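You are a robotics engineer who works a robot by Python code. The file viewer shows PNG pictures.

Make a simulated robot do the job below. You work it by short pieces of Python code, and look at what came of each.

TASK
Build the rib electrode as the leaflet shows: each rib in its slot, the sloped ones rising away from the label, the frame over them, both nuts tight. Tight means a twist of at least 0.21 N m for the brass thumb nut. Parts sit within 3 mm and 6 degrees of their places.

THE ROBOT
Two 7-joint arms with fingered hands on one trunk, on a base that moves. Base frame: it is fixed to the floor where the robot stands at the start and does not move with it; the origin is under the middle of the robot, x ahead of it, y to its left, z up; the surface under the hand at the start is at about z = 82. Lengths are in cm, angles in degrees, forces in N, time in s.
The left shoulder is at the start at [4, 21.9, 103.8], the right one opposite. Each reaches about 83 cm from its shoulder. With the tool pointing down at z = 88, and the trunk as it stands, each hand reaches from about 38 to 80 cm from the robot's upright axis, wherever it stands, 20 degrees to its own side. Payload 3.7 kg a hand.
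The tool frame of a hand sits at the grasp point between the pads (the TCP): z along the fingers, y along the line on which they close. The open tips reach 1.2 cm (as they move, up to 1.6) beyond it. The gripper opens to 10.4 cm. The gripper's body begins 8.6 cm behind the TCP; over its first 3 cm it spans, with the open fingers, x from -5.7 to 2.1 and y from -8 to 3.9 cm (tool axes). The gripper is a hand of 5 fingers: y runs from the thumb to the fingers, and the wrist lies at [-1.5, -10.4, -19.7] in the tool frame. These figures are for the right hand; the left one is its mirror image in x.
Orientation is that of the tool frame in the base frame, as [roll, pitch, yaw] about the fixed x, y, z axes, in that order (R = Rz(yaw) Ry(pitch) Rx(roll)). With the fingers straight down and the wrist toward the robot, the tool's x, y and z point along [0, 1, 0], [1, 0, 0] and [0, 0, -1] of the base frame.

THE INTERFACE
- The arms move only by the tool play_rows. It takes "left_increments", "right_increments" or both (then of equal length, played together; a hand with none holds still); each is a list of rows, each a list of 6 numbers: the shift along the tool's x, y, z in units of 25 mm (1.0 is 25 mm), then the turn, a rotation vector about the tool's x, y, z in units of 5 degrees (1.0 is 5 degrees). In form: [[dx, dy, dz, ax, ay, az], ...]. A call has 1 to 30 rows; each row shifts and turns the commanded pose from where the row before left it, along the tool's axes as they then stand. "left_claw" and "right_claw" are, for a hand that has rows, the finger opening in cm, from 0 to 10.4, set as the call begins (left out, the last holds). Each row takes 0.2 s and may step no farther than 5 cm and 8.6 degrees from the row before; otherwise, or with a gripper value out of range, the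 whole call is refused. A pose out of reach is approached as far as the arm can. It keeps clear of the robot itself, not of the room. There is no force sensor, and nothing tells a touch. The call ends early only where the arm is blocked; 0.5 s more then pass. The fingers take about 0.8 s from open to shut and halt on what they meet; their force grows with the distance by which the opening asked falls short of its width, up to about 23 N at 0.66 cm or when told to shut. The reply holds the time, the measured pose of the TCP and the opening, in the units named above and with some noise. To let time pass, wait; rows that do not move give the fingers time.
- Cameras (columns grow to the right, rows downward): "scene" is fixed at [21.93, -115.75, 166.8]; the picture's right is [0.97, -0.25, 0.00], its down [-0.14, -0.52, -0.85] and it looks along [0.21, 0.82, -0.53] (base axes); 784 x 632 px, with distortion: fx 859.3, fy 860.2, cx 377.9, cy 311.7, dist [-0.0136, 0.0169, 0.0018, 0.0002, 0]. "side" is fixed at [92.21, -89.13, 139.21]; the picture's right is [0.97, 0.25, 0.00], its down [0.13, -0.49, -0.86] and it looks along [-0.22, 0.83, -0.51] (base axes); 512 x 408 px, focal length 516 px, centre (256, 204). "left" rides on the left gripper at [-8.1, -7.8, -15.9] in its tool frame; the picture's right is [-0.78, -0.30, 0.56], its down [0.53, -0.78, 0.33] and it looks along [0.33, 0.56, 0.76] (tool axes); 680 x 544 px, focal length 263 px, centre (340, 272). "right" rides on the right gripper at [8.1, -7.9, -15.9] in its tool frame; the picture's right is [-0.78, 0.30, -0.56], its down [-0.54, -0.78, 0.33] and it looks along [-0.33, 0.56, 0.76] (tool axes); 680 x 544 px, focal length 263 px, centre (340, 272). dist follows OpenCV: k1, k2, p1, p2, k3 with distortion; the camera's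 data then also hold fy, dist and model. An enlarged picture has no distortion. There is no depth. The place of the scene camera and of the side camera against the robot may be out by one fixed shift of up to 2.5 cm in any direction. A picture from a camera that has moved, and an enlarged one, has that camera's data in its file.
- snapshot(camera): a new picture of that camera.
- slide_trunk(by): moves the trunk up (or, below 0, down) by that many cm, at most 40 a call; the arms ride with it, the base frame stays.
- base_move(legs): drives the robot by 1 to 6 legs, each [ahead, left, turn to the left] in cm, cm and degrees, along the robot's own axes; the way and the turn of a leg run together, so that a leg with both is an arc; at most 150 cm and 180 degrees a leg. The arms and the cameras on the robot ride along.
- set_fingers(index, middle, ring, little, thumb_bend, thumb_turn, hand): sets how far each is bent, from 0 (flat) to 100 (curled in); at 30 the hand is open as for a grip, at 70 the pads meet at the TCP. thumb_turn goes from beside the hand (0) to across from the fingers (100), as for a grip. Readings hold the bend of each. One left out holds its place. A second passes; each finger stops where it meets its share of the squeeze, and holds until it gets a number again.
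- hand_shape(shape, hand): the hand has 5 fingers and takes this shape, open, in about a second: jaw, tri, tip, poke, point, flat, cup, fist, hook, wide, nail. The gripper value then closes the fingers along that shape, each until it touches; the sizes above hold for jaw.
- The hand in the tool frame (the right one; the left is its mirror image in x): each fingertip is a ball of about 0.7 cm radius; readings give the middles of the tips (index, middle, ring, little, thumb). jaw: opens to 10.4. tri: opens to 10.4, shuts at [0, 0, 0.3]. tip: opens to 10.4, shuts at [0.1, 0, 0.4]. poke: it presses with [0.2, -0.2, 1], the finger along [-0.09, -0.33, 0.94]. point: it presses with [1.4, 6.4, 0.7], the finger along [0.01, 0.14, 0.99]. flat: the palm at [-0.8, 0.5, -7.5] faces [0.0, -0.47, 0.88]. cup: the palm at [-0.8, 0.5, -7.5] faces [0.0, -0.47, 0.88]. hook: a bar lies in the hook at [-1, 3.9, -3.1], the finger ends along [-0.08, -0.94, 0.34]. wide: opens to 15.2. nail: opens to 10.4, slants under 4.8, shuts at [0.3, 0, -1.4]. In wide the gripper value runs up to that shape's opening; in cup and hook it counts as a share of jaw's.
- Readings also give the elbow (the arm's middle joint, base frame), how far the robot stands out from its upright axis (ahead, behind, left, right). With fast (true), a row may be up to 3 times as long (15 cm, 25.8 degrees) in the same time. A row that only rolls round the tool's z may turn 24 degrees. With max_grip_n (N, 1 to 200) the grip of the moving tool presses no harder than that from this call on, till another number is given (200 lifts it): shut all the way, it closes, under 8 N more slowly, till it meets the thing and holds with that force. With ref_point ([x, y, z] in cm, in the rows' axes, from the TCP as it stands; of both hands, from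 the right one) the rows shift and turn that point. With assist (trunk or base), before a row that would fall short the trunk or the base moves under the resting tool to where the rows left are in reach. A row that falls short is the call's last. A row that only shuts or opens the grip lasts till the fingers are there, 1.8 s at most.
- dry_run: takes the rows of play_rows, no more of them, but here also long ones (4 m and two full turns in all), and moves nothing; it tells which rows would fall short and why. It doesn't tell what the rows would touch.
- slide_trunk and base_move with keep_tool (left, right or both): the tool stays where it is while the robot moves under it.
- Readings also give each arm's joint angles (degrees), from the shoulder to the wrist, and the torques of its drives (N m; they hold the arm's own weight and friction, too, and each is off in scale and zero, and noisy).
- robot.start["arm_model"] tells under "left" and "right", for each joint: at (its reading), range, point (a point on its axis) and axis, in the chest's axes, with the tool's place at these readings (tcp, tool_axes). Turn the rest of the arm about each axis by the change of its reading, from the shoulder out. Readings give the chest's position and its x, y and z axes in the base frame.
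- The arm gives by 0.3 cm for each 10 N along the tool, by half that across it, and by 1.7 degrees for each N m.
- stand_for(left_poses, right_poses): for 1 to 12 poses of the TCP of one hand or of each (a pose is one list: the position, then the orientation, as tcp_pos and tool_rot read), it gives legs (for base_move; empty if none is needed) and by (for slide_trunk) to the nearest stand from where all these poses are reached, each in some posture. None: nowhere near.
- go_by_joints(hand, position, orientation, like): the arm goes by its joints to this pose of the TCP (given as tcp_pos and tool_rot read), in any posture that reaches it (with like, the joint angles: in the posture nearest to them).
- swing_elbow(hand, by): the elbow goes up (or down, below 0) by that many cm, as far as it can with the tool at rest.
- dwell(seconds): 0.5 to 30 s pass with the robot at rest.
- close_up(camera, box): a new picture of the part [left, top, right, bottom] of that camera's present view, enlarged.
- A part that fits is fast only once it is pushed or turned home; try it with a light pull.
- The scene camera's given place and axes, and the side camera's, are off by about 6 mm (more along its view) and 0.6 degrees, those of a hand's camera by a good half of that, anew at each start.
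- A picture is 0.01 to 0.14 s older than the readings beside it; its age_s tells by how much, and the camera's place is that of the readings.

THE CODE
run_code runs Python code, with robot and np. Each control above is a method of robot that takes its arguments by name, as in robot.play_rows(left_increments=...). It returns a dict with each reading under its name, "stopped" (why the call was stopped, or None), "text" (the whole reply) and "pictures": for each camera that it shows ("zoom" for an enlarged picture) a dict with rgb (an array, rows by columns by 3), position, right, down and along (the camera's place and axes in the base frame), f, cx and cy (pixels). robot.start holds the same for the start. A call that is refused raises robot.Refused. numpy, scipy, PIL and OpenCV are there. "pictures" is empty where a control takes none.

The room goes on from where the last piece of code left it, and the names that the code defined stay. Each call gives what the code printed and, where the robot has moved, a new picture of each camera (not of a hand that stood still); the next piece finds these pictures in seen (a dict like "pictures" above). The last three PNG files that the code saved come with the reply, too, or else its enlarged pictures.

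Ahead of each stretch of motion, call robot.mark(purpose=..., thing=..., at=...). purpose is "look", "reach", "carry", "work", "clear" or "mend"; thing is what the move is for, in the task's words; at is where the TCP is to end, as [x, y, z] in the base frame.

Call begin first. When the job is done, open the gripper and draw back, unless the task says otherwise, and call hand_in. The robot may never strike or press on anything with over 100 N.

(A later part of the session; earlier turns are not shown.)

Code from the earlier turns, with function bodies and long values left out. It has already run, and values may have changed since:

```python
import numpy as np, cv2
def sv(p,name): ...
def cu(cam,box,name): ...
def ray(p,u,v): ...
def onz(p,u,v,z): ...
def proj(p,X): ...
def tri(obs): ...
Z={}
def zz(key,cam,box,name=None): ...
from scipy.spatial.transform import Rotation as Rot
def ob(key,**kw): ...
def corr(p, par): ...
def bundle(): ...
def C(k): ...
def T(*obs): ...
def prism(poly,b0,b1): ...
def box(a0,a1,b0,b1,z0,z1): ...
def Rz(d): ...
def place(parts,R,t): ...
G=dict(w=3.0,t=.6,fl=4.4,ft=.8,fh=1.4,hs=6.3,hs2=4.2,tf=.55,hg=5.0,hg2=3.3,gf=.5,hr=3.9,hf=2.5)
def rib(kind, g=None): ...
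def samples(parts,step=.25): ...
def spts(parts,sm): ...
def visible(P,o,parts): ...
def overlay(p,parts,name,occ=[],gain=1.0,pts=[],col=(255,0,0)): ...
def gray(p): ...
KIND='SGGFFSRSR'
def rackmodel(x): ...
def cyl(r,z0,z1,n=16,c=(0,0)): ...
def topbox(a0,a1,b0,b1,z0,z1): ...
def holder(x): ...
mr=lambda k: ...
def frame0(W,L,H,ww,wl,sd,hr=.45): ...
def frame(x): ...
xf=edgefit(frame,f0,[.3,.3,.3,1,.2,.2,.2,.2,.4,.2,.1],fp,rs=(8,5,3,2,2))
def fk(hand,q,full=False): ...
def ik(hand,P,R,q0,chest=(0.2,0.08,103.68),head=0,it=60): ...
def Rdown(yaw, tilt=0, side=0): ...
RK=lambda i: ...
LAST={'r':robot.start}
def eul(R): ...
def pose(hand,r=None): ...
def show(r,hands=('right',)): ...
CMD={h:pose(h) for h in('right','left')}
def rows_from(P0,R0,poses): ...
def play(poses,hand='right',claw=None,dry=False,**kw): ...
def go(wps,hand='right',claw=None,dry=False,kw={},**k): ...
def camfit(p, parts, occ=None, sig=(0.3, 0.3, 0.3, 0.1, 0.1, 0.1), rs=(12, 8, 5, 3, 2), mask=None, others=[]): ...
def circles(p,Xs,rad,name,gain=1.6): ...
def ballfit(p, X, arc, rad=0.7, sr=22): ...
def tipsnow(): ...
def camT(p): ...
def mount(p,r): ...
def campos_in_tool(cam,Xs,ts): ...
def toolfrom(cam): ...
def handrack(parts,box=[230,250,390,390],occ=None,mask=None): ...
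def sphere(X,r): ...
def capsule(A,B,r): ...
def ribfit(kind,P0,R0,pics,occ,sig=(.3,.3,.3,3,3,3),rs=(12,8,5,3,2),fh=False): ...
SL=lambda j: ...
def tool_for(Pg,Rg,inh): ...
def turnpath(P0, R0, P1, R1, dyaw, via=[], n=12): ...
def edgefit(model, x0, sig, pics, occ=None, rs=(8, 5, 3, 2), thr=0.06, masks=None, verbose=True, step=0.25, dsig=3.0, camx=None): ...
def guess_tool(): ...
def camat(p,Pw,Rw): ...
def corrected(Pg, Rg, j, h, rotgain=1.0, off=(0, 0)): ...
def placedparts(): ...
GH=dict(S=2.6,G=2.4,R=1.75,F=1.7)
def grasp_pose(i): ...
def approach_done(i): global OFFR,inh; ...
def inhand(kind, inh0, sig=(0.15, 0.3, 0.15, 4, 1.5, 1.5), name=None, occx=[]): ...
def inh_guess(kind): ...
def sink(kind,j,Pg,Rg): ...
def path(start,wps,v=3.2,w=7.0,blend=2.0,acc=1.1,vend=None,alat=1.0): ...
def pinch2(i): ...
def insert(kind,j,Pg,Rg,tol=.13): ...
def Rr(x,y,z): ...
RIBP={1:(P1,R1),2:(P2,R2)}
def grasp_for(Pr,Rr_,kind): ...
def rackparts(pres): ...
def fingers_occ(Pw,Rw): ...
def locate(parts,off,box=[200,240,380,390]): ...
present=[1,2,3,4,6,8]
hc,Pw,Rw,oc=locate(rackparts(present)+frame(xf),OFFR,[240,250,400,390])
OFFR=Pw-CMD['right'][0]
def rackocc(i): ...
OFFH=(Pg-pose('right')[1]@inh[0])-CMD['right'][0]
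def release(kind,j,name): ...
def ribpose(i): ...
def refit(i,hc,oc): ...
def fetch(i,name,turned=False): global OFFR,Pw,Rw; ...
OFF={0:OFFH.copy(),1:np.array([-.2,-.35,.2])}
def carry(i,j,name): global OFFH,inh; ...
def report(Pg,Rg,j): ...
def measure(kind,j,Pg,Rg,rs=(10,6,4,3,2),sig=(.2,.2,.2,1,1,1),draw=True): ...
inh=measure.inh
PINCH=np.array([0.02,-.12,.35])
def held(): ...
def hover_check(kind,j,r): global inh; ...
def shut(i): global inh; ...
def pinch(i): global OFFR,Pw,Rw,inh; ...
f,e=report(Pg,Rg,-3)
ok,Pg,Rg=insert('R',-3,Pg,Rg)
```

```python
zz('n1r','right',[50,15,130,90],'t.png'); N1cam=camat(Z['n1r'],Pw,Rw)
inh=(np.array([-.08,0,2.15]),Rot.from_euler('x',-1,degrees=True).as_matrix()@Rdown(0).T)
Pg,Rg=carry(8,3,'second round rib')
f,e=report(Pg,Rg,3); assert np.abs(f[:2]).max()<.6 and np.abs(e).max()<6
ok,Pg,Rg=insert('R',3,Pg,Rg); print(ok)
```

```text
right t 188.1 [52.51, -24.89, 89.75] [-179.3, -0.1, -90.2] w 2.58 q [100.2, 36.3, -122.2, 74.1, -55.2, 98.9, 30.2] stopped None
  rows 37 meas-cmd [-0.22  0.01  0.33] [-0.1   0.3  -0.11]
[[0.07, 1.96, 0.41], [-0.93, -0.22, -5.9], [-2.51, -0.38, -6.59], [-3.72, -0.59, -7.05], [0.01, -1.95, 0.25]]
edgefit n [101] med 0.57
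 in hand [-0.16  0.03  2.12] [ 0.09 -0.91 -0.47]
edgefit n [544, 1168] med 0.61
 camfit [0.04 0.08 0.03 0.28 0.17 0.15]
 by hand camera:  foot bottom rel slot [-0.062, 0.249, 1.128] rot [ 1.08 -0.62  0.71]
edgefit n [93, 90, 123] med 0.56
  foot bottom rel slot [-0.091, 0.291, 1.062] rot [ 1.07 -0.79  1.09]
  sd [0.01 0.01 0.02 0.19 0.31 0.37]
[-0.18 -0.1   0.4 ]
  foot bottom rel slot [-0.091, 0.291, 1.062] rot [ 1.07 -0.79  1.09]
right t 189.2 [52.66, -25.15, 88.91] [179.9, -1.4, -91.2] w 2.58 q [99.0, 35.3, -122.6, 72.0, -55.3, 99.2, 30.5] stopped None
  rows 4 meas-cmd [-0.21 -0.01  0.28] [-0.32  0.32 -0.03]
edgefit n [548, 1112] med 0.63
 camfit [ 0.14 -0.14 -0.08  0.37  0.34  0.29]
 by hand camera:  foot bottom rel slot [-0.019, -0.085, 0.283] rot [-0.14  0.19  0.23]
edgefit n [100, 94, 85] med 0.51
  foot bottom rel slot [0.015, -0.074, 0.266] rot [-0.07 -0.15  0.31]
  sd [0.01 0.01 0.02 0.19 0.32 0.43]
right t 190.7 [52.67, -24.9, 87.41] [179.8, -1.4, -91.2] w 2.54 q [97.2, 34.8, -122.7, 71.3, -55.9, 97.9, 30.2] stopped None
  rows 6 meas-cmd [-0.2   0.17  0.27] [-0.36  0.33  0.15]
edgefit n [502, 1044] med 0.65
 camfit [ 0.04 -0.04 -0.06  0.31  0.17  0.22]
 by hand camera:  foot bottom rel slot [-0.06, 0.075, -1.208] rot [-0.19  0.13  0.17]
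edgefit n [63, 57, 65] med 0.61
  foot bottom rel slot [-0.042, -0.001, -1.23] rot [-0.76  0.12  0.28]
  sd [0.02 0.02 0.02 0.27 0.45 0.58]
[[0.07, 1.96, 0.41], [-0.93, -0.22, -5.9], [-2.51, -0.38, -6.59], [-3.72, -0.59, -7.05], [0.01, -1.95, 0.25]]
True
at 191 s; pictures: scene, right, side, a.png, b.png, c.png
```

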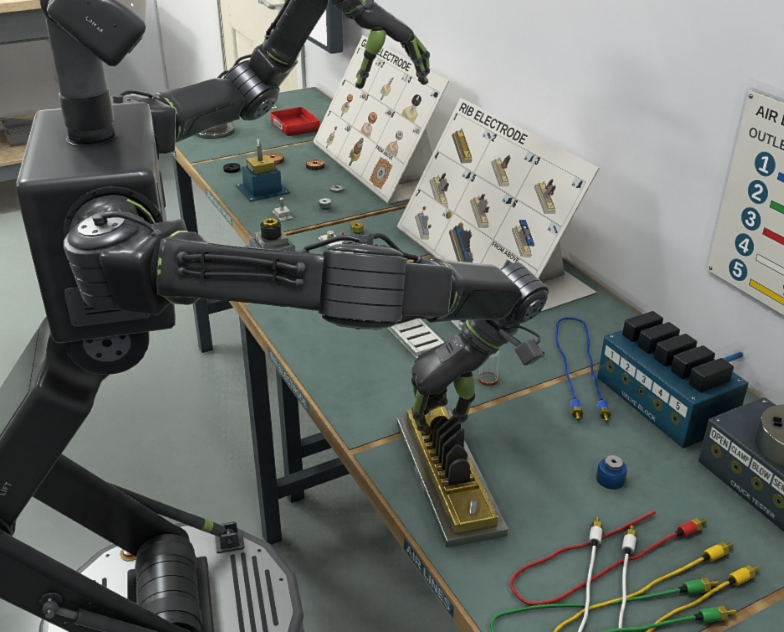

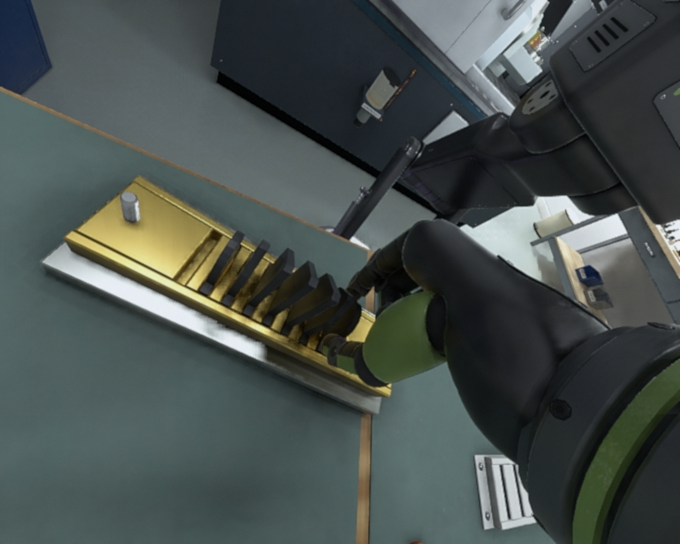

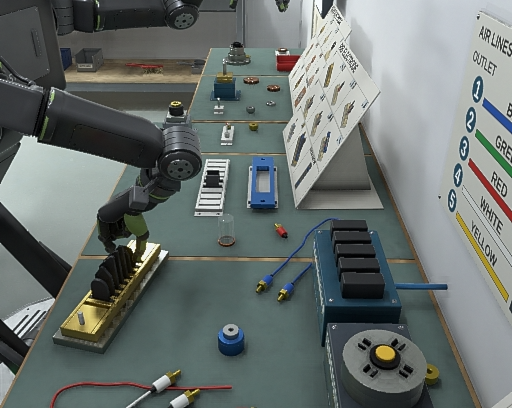

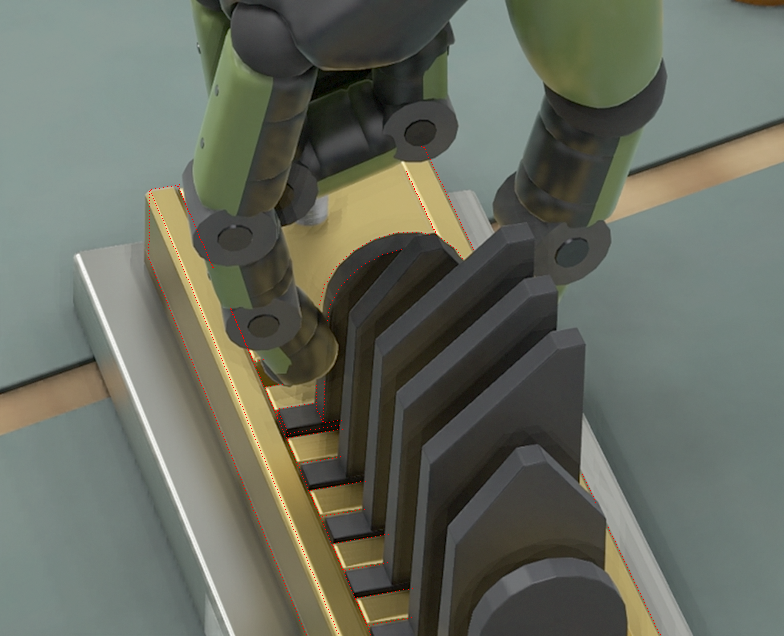

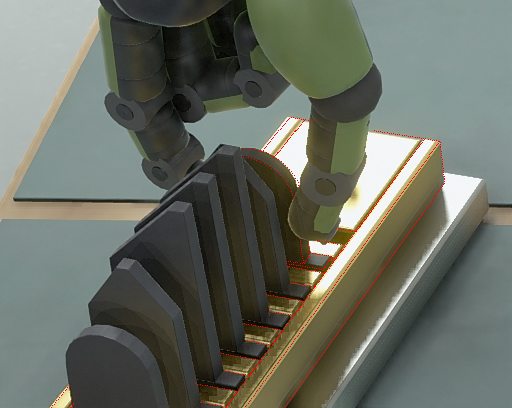

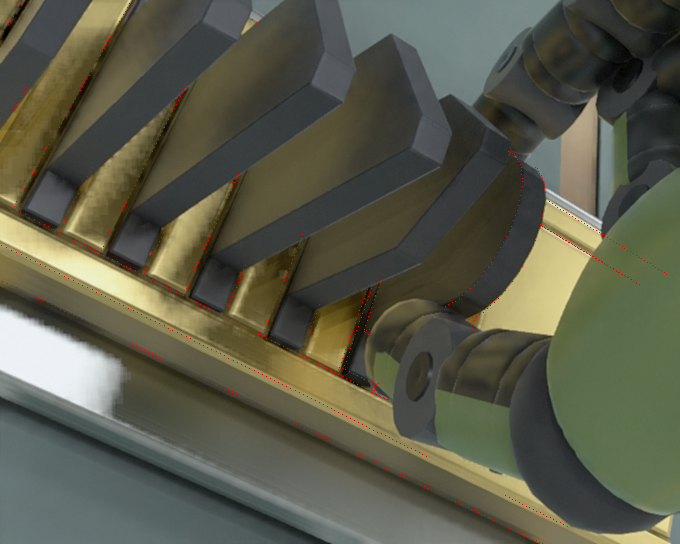

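```python
PINCH=np.array([0.04,-.1,.35])
def shut(i):
    global inh
    k=KIND[i]; Pr,Rr_=RIBP[i]; assert held()
    g0=G['fh']; G['fh']=.55
    inh=inhand(k,(Rw.T@(Pr-Pw),Rw.T@Rr_),name='b.png',occx=rackocc(i),sig=(.1,.15,.1,2,1.5,1.)); G['fh']=g0
release('R',3,'second round rib')
fetch(3,'first flat rib',turned=True)
pinch(3)
```

```text
right t 192.2 [52.68, -24.89, 87.43] [179.9, -1.4, -91.2] w 4.34 q [97.3, 34.8, -122.7, 71.4, -55.9, 97.9, 30.2] stopped None
  rows 1 meas-cmd [-0.19  0.18  0.29] [-0.36  0.23  0.15]
right t 200.9 [56.56, 8.84, 86.99] [-179.7, -0.2, 103.9] w 4.35 q [97.8, 7.5, -117.4, 98.2, -127.6, 58.9, -84.9] stopped None
  rows 35 meas-cmd [-0.16  0.05  0.25] [0.12 0.34 0.18]
[[-0.03, 2.82, 0.4], [-0.97, -0.29, -4.78], [-2.55, -0.71, -5.49], [-3.57, -0.79, -6.24], [0.0, -2.98, 0.3]]
edgefit n [221, 658] med 0.44
 camfit [-0.15  0.05  0.   -0.04 -0.04 -0.08]
 offset [-0.05  0.11  0.34] [-179.73   -0.15  103.82]
edgefit n [184, 193] med 0.5
 rib 3 [-0.01  0.03  0.  ] [ 0.83 -0.14 -0.08]
step [-0.06  0.13  1.21]
right t 201.8 [56.68, 8.88, 85.77] [-179.6, -0.3, 103.8] w 4.35 q [96.4, 7.3, -118.2, 97.2, -129.1, 58.2, -84.3] stopped None
  rows 3 meas-cmd [-0.17  0.11  0.24] [0.2  0.46 0.08]
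edgefit n [200, 651] med 0.39
 camfit [-0.03 -0.02  0.03 -0.11 -0.13 -0.07]
 offset [-0.05  0.05  0.41] [-179.7    -0.17  103.73]
pinch in rib frame [-0.02 -0.06  1.77]
right t 203.5 [56.66, 8.9, 85.79] [-179.7, -0.3, 103.8] w 2.51 q [96.4, 7.2, -118.2, 97.2, -129.1, 58.3, -84.3] stopped None
  rows 1 meas-cmd [-0.19  0.13  0.26] [0.22 0.36 0.08]
[[0.05, 1.84, 0.43], [-0.97, -0.26, -5.31], [-2.5, -0.68, -5.99], [-3.68, -0.79, -6.65], [0.02, -2.0, 0.21]]
edgefit n [136] med 0.37
 in hand [ 0.12 -0.02  2.08] [-0.7   0.13 -0.19]
at 204 s; pictures: scene, right, side, a.png, t.png, b.png
```

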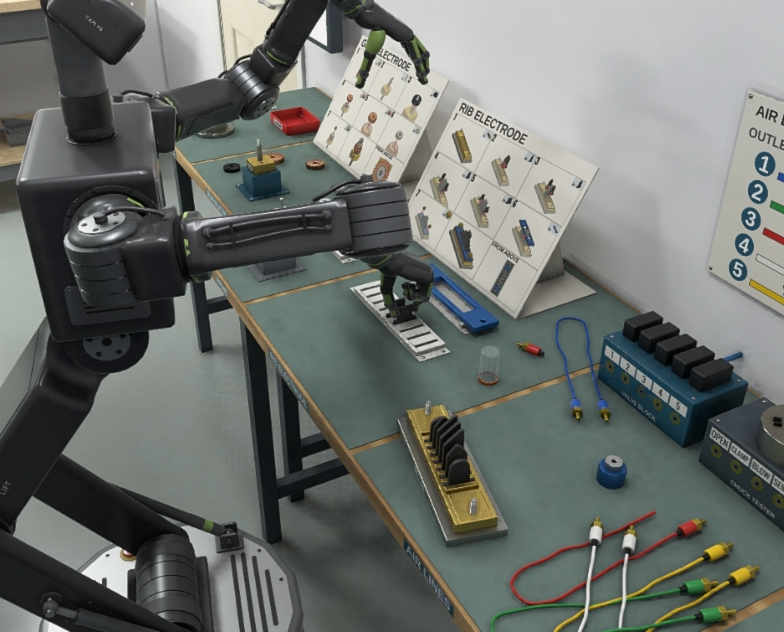

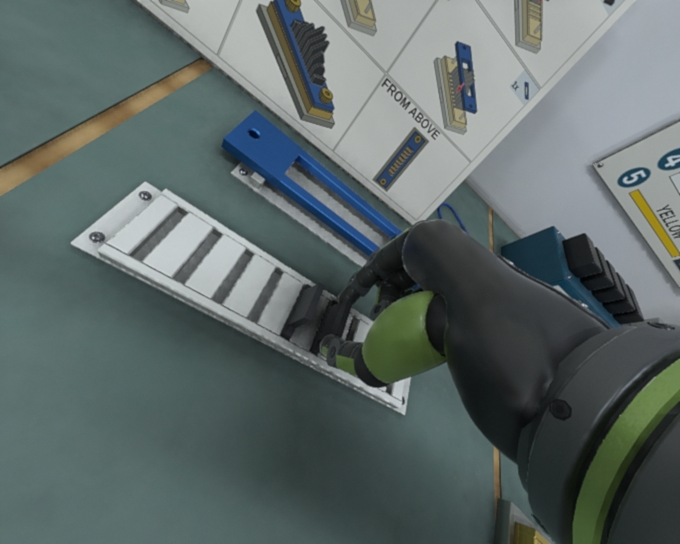

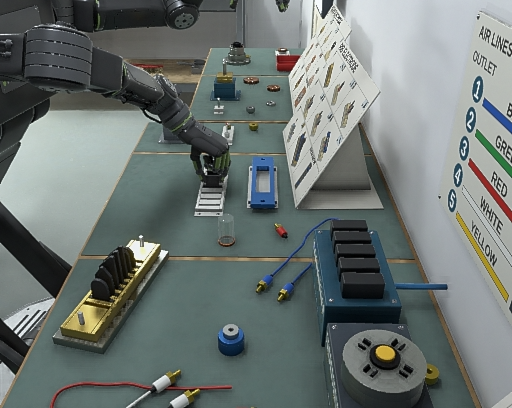

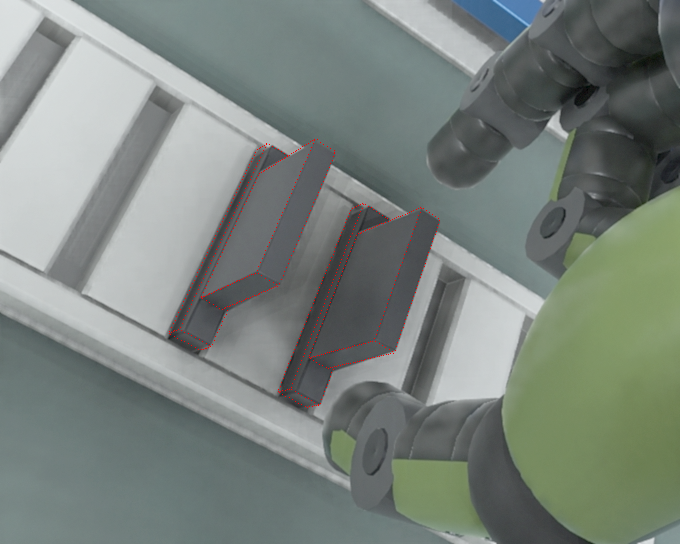

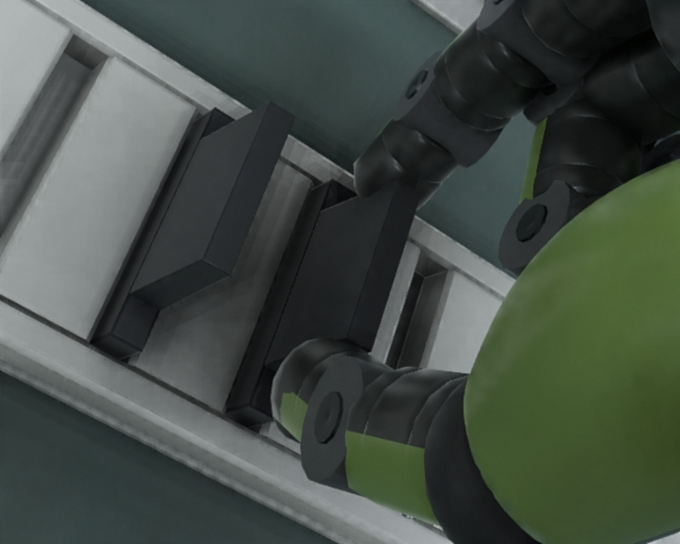

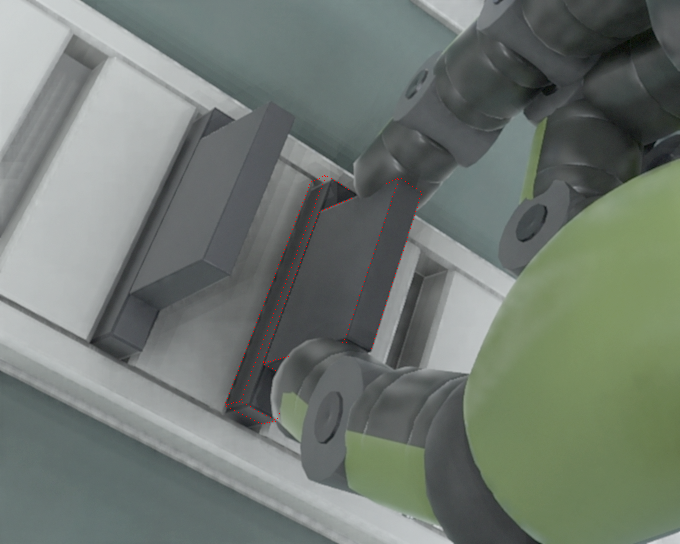

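```python
OFF[1]=np.array([-.18,-.18,.35])
Pg,Rg=carry(3,4,'first flat rib')
f,e=report(Pg,Rg,4); assert np.abs(f[:2]).max()<.6 and np.abs(e).max()<6
ok,Pg,Rg=insert('F',4,Pg,Rg); print(ok)
```

```text
right t 211.6 [52.56, -23.21, 89.51] [-179.6, 0.2, -90.2] w 2.51 q [101.3, 34.1, -123.6, 74.2, -52.8, 98.0, 31.2] stopped None
  rows 35 meas-cmd [-0.21  0.06  0.2 ] [0.07 0.3  0.08]
[[0.05, 1.92, 0.35], [-0.86, -0.21, -5.92], [-2.45, -0.36, -6.63], [-3.69, -0.5, -7.19], [0.02, -2.0, 0.21]]
edgefit n [128] med 0.51
 in hand [ 0.02 -0.04  2.07] [-0.23 -1.82 -0.2 ]
edgefit n [512, 1193] med 0.65
 camfit [0.07 0.04 0.02 0.11 0.12 0.17]
 by hand camera:  foot bottom rel slot [0.024, 0.198, 1.067] rot [ 2.13 -0.05  0.47]
edgefit n [105, 98, 124] med 0.58
  foot bottom rel slot [-0.02, 0.242, 0.961] rot [ 1.89 -0.19  0.49]
  sd [0.01 0.01 0.02 0.23 0.42 0.34]
[-0.17 -0.13  0.41]
  foot bottom rel slot [-0.02, 0.242, 0.961] rot [ 1.89 -0.19  0.49]
right t 212.7 [52.53, -23.45, 88.78] [-179.6, -1.6, -90.7] w 2.51 q [100.6, 33.4, -124.1, 73.7, -53.5, 97.6, 32.2] stopped None
  rows 4 meas-cmd [-0.27 -0.04  0.17] [0.16 0.11 0.07]
edgefit n [506, 1161] med 0.65
 camfit [ 0.09 -0.06 -0.03  0.28  0.12  0.22]
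 by hand camera:  foot bottom rel slot [0.029, -0.008, 0.29] rot [ 0.26 -0.19  0.05]
edgefit n [90, 91, 113] med 0.57
  foot bottom rel slot [-0.006, -0.045, 0.288] rot [-0.13 -0.27 -0.03]
  sd [0.01 0.01 0.02 0.26 0.43 0.4 ]
right t 214.2 [52.49, -23.42, 87.28] [-179.6, -1.5, -90.6] w 2.49 q [98.8, 32.9, -124.3, 72.9, -54.1, 96.3, 31.7] stopped None
  rows 6 meas-cmd [-0.33 -0.05  0.17] [ 0.18 -0.05  0.15]
edgefit n [468, 1099] med 0.65
 camfit [ 0.03 -0.02 -0.06  0.13  0.16  0.14]
 by hand camera:  foot bottom rel slot [0.001, 0.042, -1.267] rot [ 0.21 -0.15  0.08]
edgefit n [48, 50, 73] med 0.54
  foot bottom rel slot [-0.029, 0.042, -1.265] rot [ 0.75 -0.03 -0.03]
  sd [0.02 0.02 0.02 0.38 0.6  0.55]
[[0.05, 1.92, 0.35], [-0.86, -0.21, -5.92], [-2.45, -0.36, -6.63], [-3.69, -0.5, -7.19], [0.02, -2.0, 0.21]]
True
at 214 s; pictures: scene, right, side, a.png, b.png, c.png
```

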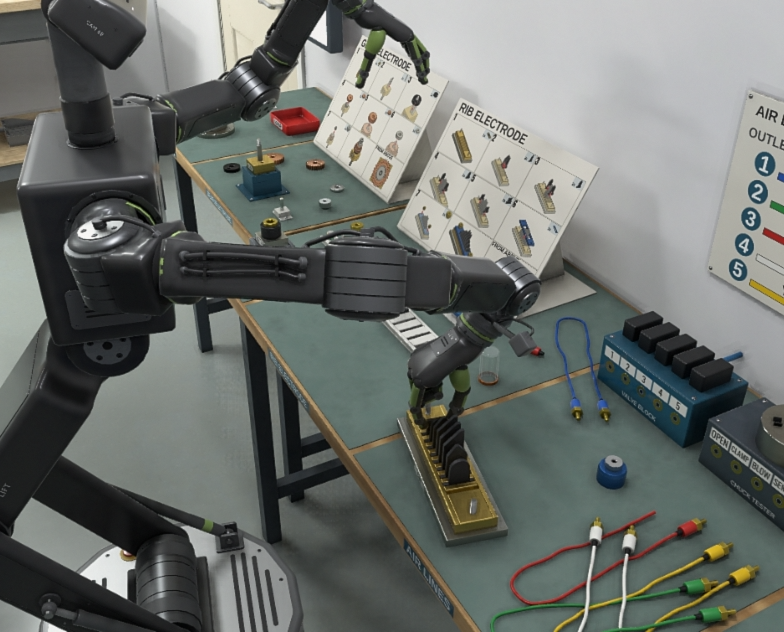

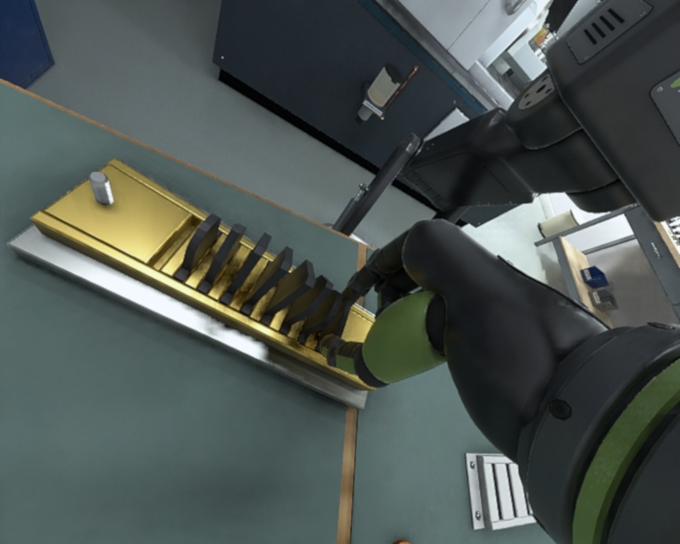

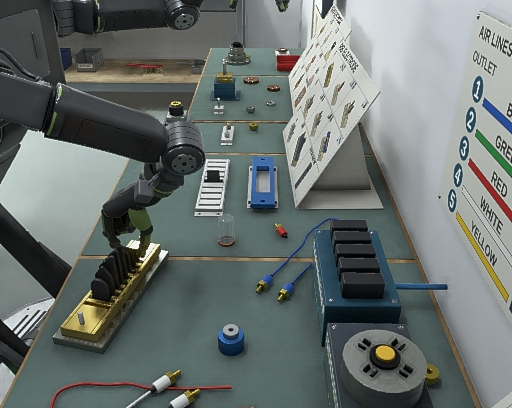

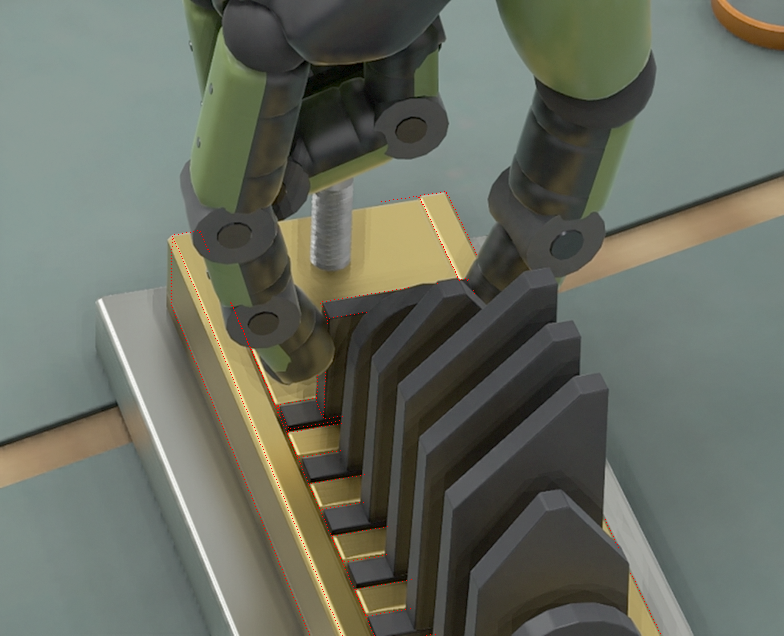

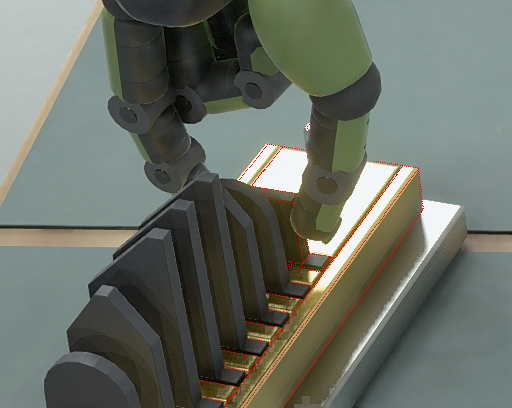

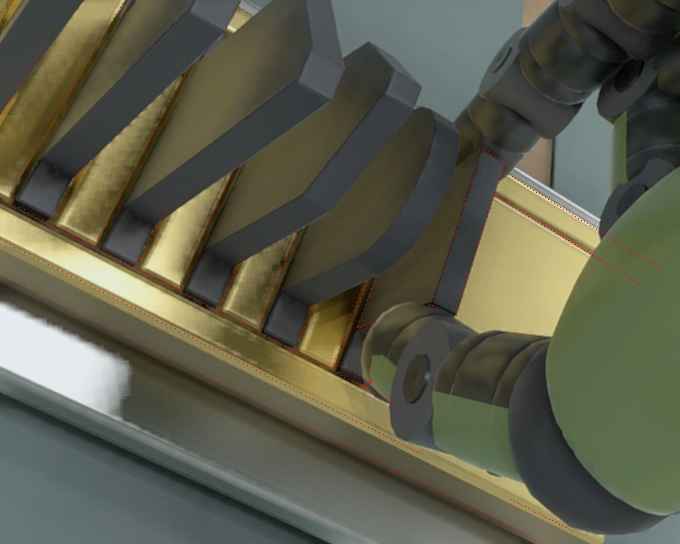

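```python
release('F',4,'first flat rib')
fetch(4,'second flat rib',turned=True)
pinch(4)
```

```text
right t 215.6 [52.5, -23.41, 87.31] [-179.6, -1.5, -90.6] w 4.29 q [98.8, 32.9, -124.3, 72.9, -54.1, 96.3, 31.7] stopped None
  rows 1 meas-cmd [-0.32 -0.04  0.2 ] [ 0.18 -0.05  0.15]
right t 223.5 [56.1, 11.34, 86.9] [-179.8, 0.2, 103.6] w 4.32 q [97.7, 2.8, -117.0, 95.2, -126.1, 60.3, -83.8] stopped None
  rows 35 meas-cmd [-0.15 -0.02  0.24] [-0.24  0.15 -0.12]
[[-0.07, 2.85, 0.41], [-0.87, -0.41, -4.67], [-2.49, -0.76, -5.54], [-3.57, -0.87, -6.19], [0.06, -2.99, 0.32]]
edgefit n [101, 471] med 0.42
 camfit [ 0.02  0.02 -0.01 -0.03 -0.07 -0.09]
 offset [-0.02  0.05  0.42] [-179.86    0.25  103.51]
edgefit n [165, 185] med 0.48
 rib 4 [-0.01  0.02  0.01] [ 0.77 -0.1   0.01]
step [ 0.01 -0.04  1.2 ]
right t 224.6 [56.1, 11.43, 85.68] [-179.8, 0.2, 103.6] w 4.32 q [96.3, 2.4, -117.8, 94.3, -127.5, 59.8, -83.1] stopped None
  rows 3 meas-cmd [-0.11  0.07  0.22] [-0.24  0.15 -0.12]
edgefit n [89, 462] med 0.38
 camfit [ 0.04  0.06 -0.02  0.02 -0.05 -0.09]
 offset [0.02 0.1  0.4 ] [-179.85    0.19  103.51]
pinch in rib frame [0.06 0.04 1.69]
right t 226.1 [56.05, 11.52, 85.64] [-179.8, 0.2, 103.6] w 2.58 q [96.3, 2.4, -117.9, 94.5, -127.7, 59.9, -82.9] stopped None
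  rows 1 meas-cmd [-0.16  0.16  0.18] [-0.24  0.15 -0.12]
[[0.01, 1.92, 0.33], [-0.78, -0.41, -5.17], [-2.49, -0.72, -6.08], [-3.59, -0.76, -6.65], [0.07, -2.04, 0.25]]
edgefit n [126] med 0.22
 in hand [ 0.05 -0.05  1.98] [-0.58  1.71 -0.33]
at 226 s; pictures: scene, right, side, a.png, t.png, b.png
```

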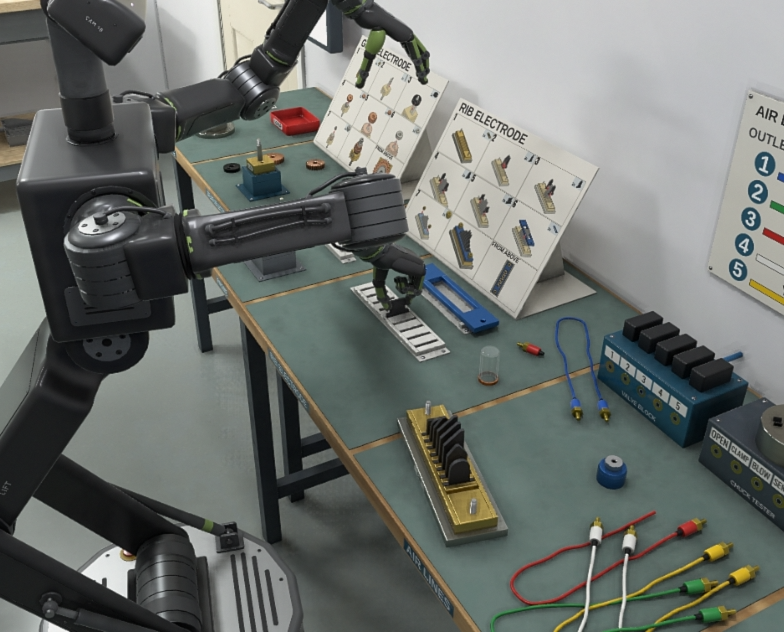

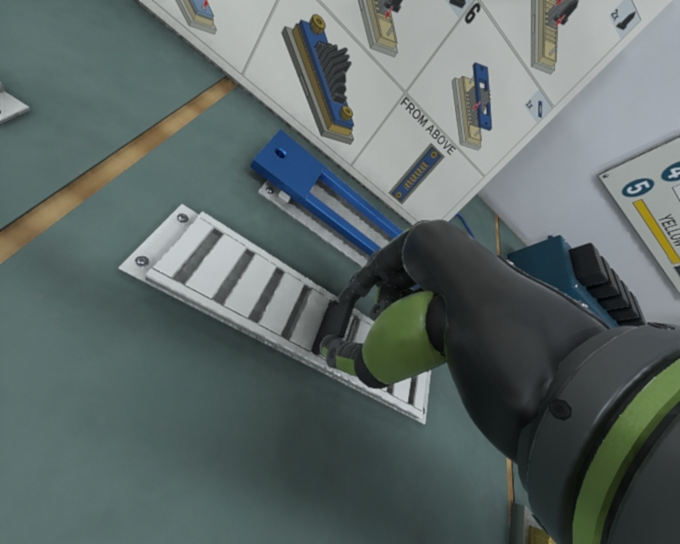

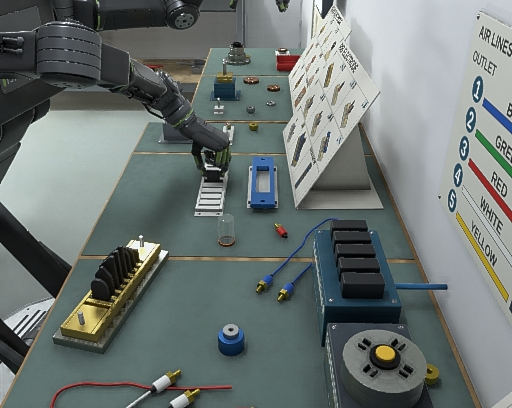

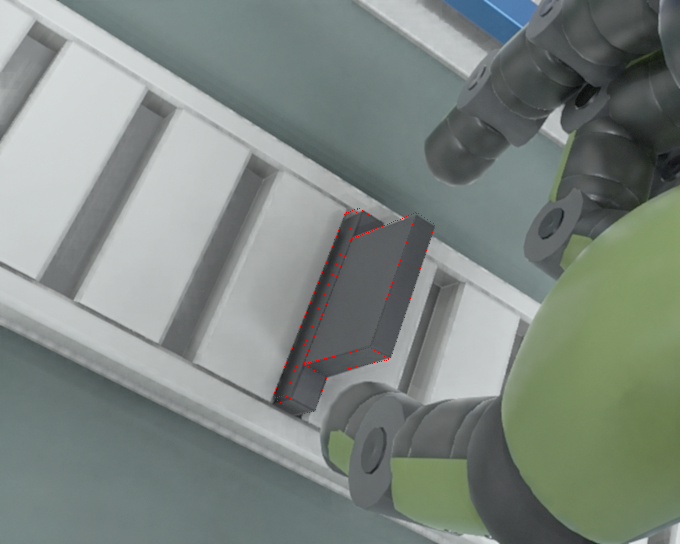

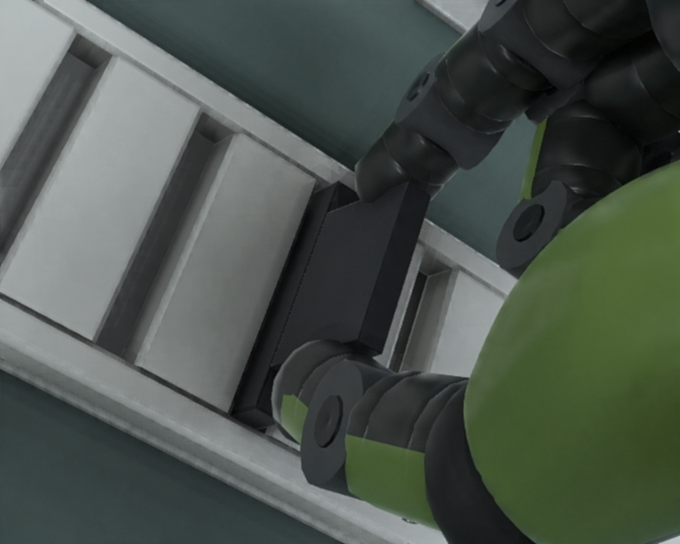

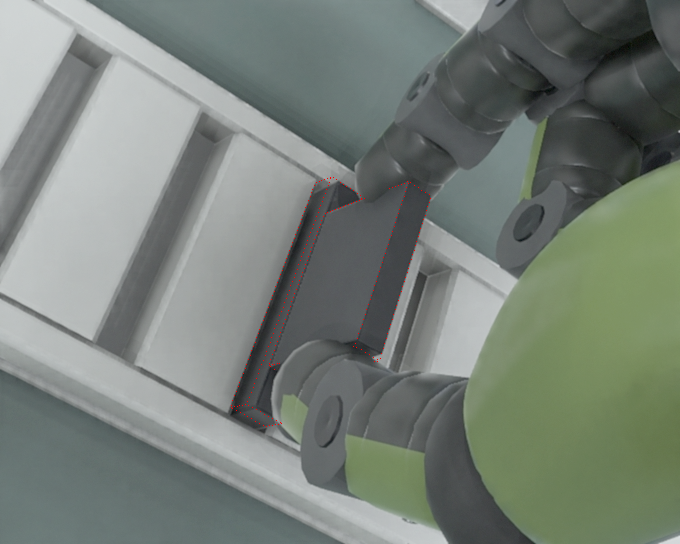

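```python
inh=(np.array([0,-.05,2.0]),Rot.from_euler('x',-.5,degrees=True).as_matrix()@Rdown(0).T)
Pg,Rg=carry(4,-4,'second flat rib')
f,e=report(Pg,Rg,-4); assert np.abs(f[:2]).max()<.6 and np.abs(e).max()<6
ok,Pg,Rg=insert('F',-4,Pg,Rg); print(ok)
```

```text
right t 232.7 [52.61, -35.51, 89.48] [-179.3, 0.2, 90.0] w 2.59 q [110.8, 83.4, -126.5, 115.8, -121.1, 46.1, -134.2] stopped None
  rows 28 meas-cmd [-0.2   0.03  0.3 ] [-0.2   0.2   0.09]
[[0.07, 1.95, 0.42], [-0.77, -0.28, -5.87], [-2.5, -0.54, -6.5], [-3.69, -0.66, -6.98], [0.07, -2.04, 0.25]]
edgefit n [124] med 0.3
 in hand [-0.06 -0.03  1.96] [ 1.05 -1.19 -0.24]
edgefit n [530, 1297] med 0.56
 camfit [-0.13  0.13  0.02 -0.29 -0.15 -0.08]
 by hand camera:  foot bottom rel slot [-0.114, -0.083, 1.126] rot [-1.69  1.59  0.46]
edgefit n [151, 86, 115] med 0.56
  foot bottom rel slot [-0.099, 0.049, 1.109] rot [0.54 1.74 0.58]
  sd [0.01 0.01 0.01 0.26 0.27 0.29]
[-0.27 -0.06  0.48]
  foot bottom rel slot [-0.099, 0.049, 1.109] rot [0.54 1.74 0.58]
right t 233.9 [52.63, -35.48, 88.7] [179.1, 0.6, 89.1] w 2.59 q [109.2, 83.7, -126.9, 116.8, -126.3, 44.7, -129.8] stopped None
  rows 4 meas-cmd [-0.2   0.09  0.35] [-0.05  0.34 -0.22]
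edgefit n [491, 1255] med 0.58
 camfit [-0.04  0.1   0.   -0.33 -0.12 -0.09]
 by hand camera:  foot bottom rel slot [-0.012, -0.016, 0.344] rot [ 0.11  0.17 -0.31]
edgefit n [146, 91, 97] med 0.44
  foot bottom rel slot [-0.024, 0.025, 0.322] rot [ 0.8   0.23 -0.31]
  sd [0.01 0.01 0.01 0.21 0.28 0.3 ]
right t 235.6 [52.69, -35.44, 87.32] [178.9, 1.3, 89.6] w 2.59 q [106.7, 82.7, -127.6, 116.1, -130.2, 42.5, -127.1] stopped None
  rows 6 meas-cmd [-0.17  0.13  0.51] [-0.28  0.28  0.09]
edgefit n [430, 1163] med 0.56
 camfit [-0.02  0.09  0.05 -0.17 -0.05 -0.13]
 by hand camera:  foot bottom rel slot [0.02, -0.022, -1.177] rot [-0.43  0.05  0.15]
edgefit n [113, 29, 64] med 0.5
  foot bottom rel slot [0.01, -0.067, -1.193] rot [-1.05 -0.02  0.15]
  sd [0.01 0.01 0.01 0.37 0.37 0.37]
[[0.07, 1.95, 0.42], [-0.77, -0.28, -5.87], [-2.5, -0.54, -6.5], [-3.69, -0.66, -6.98], [0.07, -2.04, 0.25]]
True
at 236 s; pictures: scene, right, side, a.png, b.png, c.png
```

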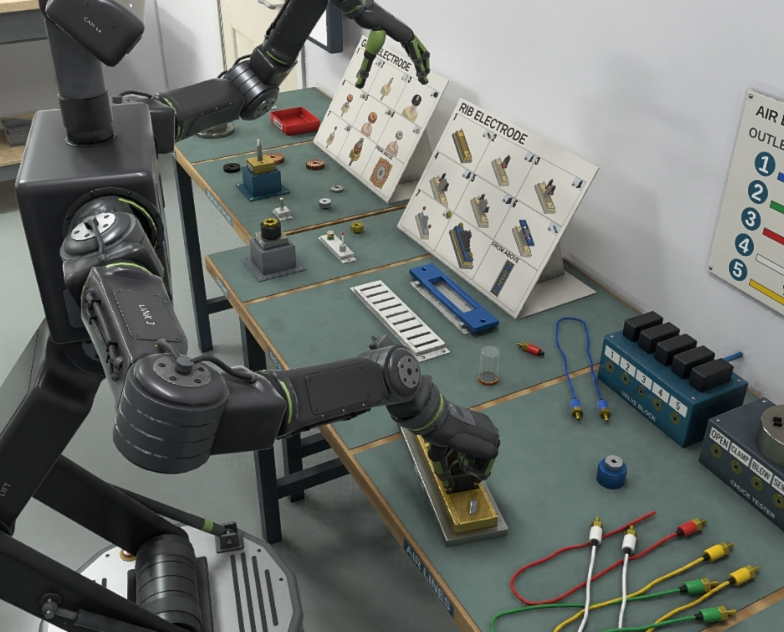

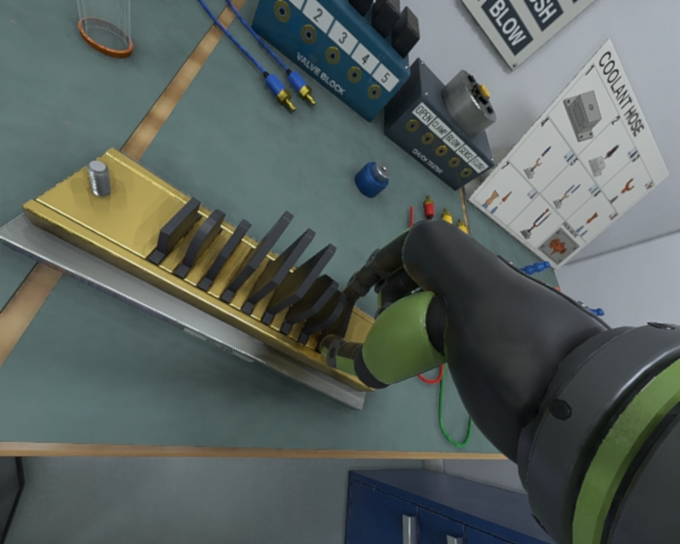

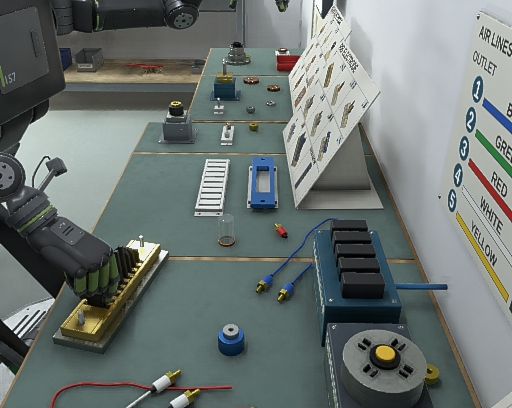

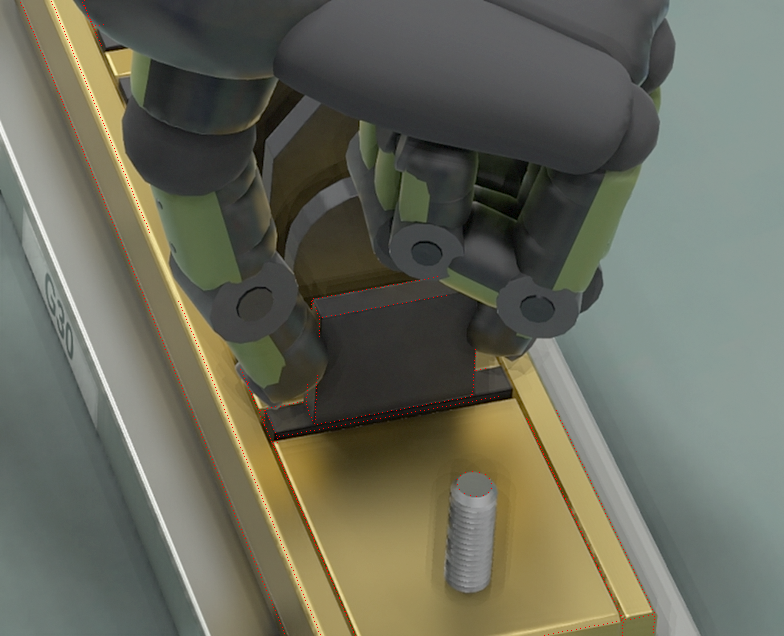

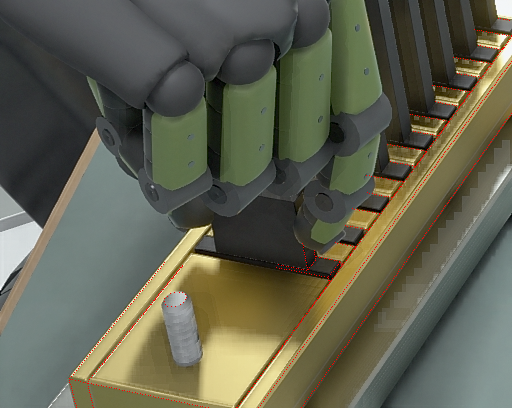

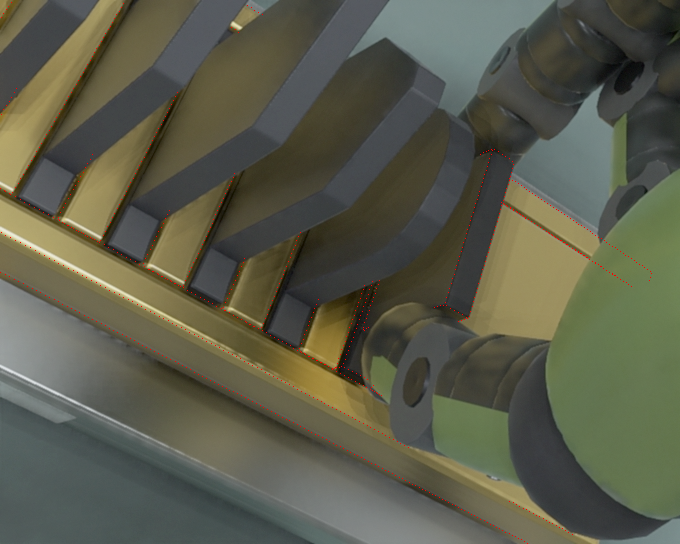

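```python
release('F',-4,'second flat rib')
FP=frame0(*xf[4:]); Pf,Rf=xf[:3].copy(),Rz(xf[3])
FG=np.array([-.4,0,-.1])   # frame's top middle in the tool frame
Rgp=Rdown(xf[3]); Pgp=Pf-Rgp@FG
robot.mark(purpose='reach',thing='blue frame',at=list(map(float,Pgp)))
P0,R0=CMD['right']; OFFR=np.array([0,.03,.33])
up=P0.copy(); up[2]=94.0
r=go([(up,R0),(np.r_[SL(2)[:2],94.0],R0),(Pgp-OFFR+[-1,-3,7.5],Rgp),(Pgp-OFFR+[0,0,4.5],Rgp)],blend=1.8,vend=.7)
r=show(robot.hand_shape(shape='jaw',hand='right')); print(r['right_fingertips'])
zz('hs','scene',[395,395,525,545],'a.png'); zz('hd','side',[45,225,185,355],'b.png');
```

```text
right t 237.1 [52.7, -35.43, 87.32] [178.9, 1.3, 89.6] w 4.32 q [106.7, 82.7, -127.6, 116.1, -130.2, 42.6, -127.1] stopped None
  rows 1 meas-cmd [-0.16  0.14  0.51] [-0.28  0.28  0.09]
right t 242.7 [67.04, 14.79, 88.57] [-179.8, 0.2, 103.5] w 4.34 q [85.9, -4.2, -101.5, 61.4, -122.3, 58.6, -114.5] stopped None
  rows 25 meas-cmd [-0.19  0.3   0.25] [-0.24  0.15 -0.02]
right t 243.6 [67.3, 14.65, 88.41] [-179.8, 0.2, 103.5] w 9.19 q [85.9, -4.3, -101.4, 61.1, -122.2, 58.5, -114.8] stopped None
[[0.58, 5.68, 0.24], [-1.07, 5.21, 0.4], [-2.82, 5.39, 0.16], [-4.29, 4.77, -1.39], [0.01, -5.88, 0.24]]
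at 245 s; pictures: scene, right, side, a.png, b.png
```

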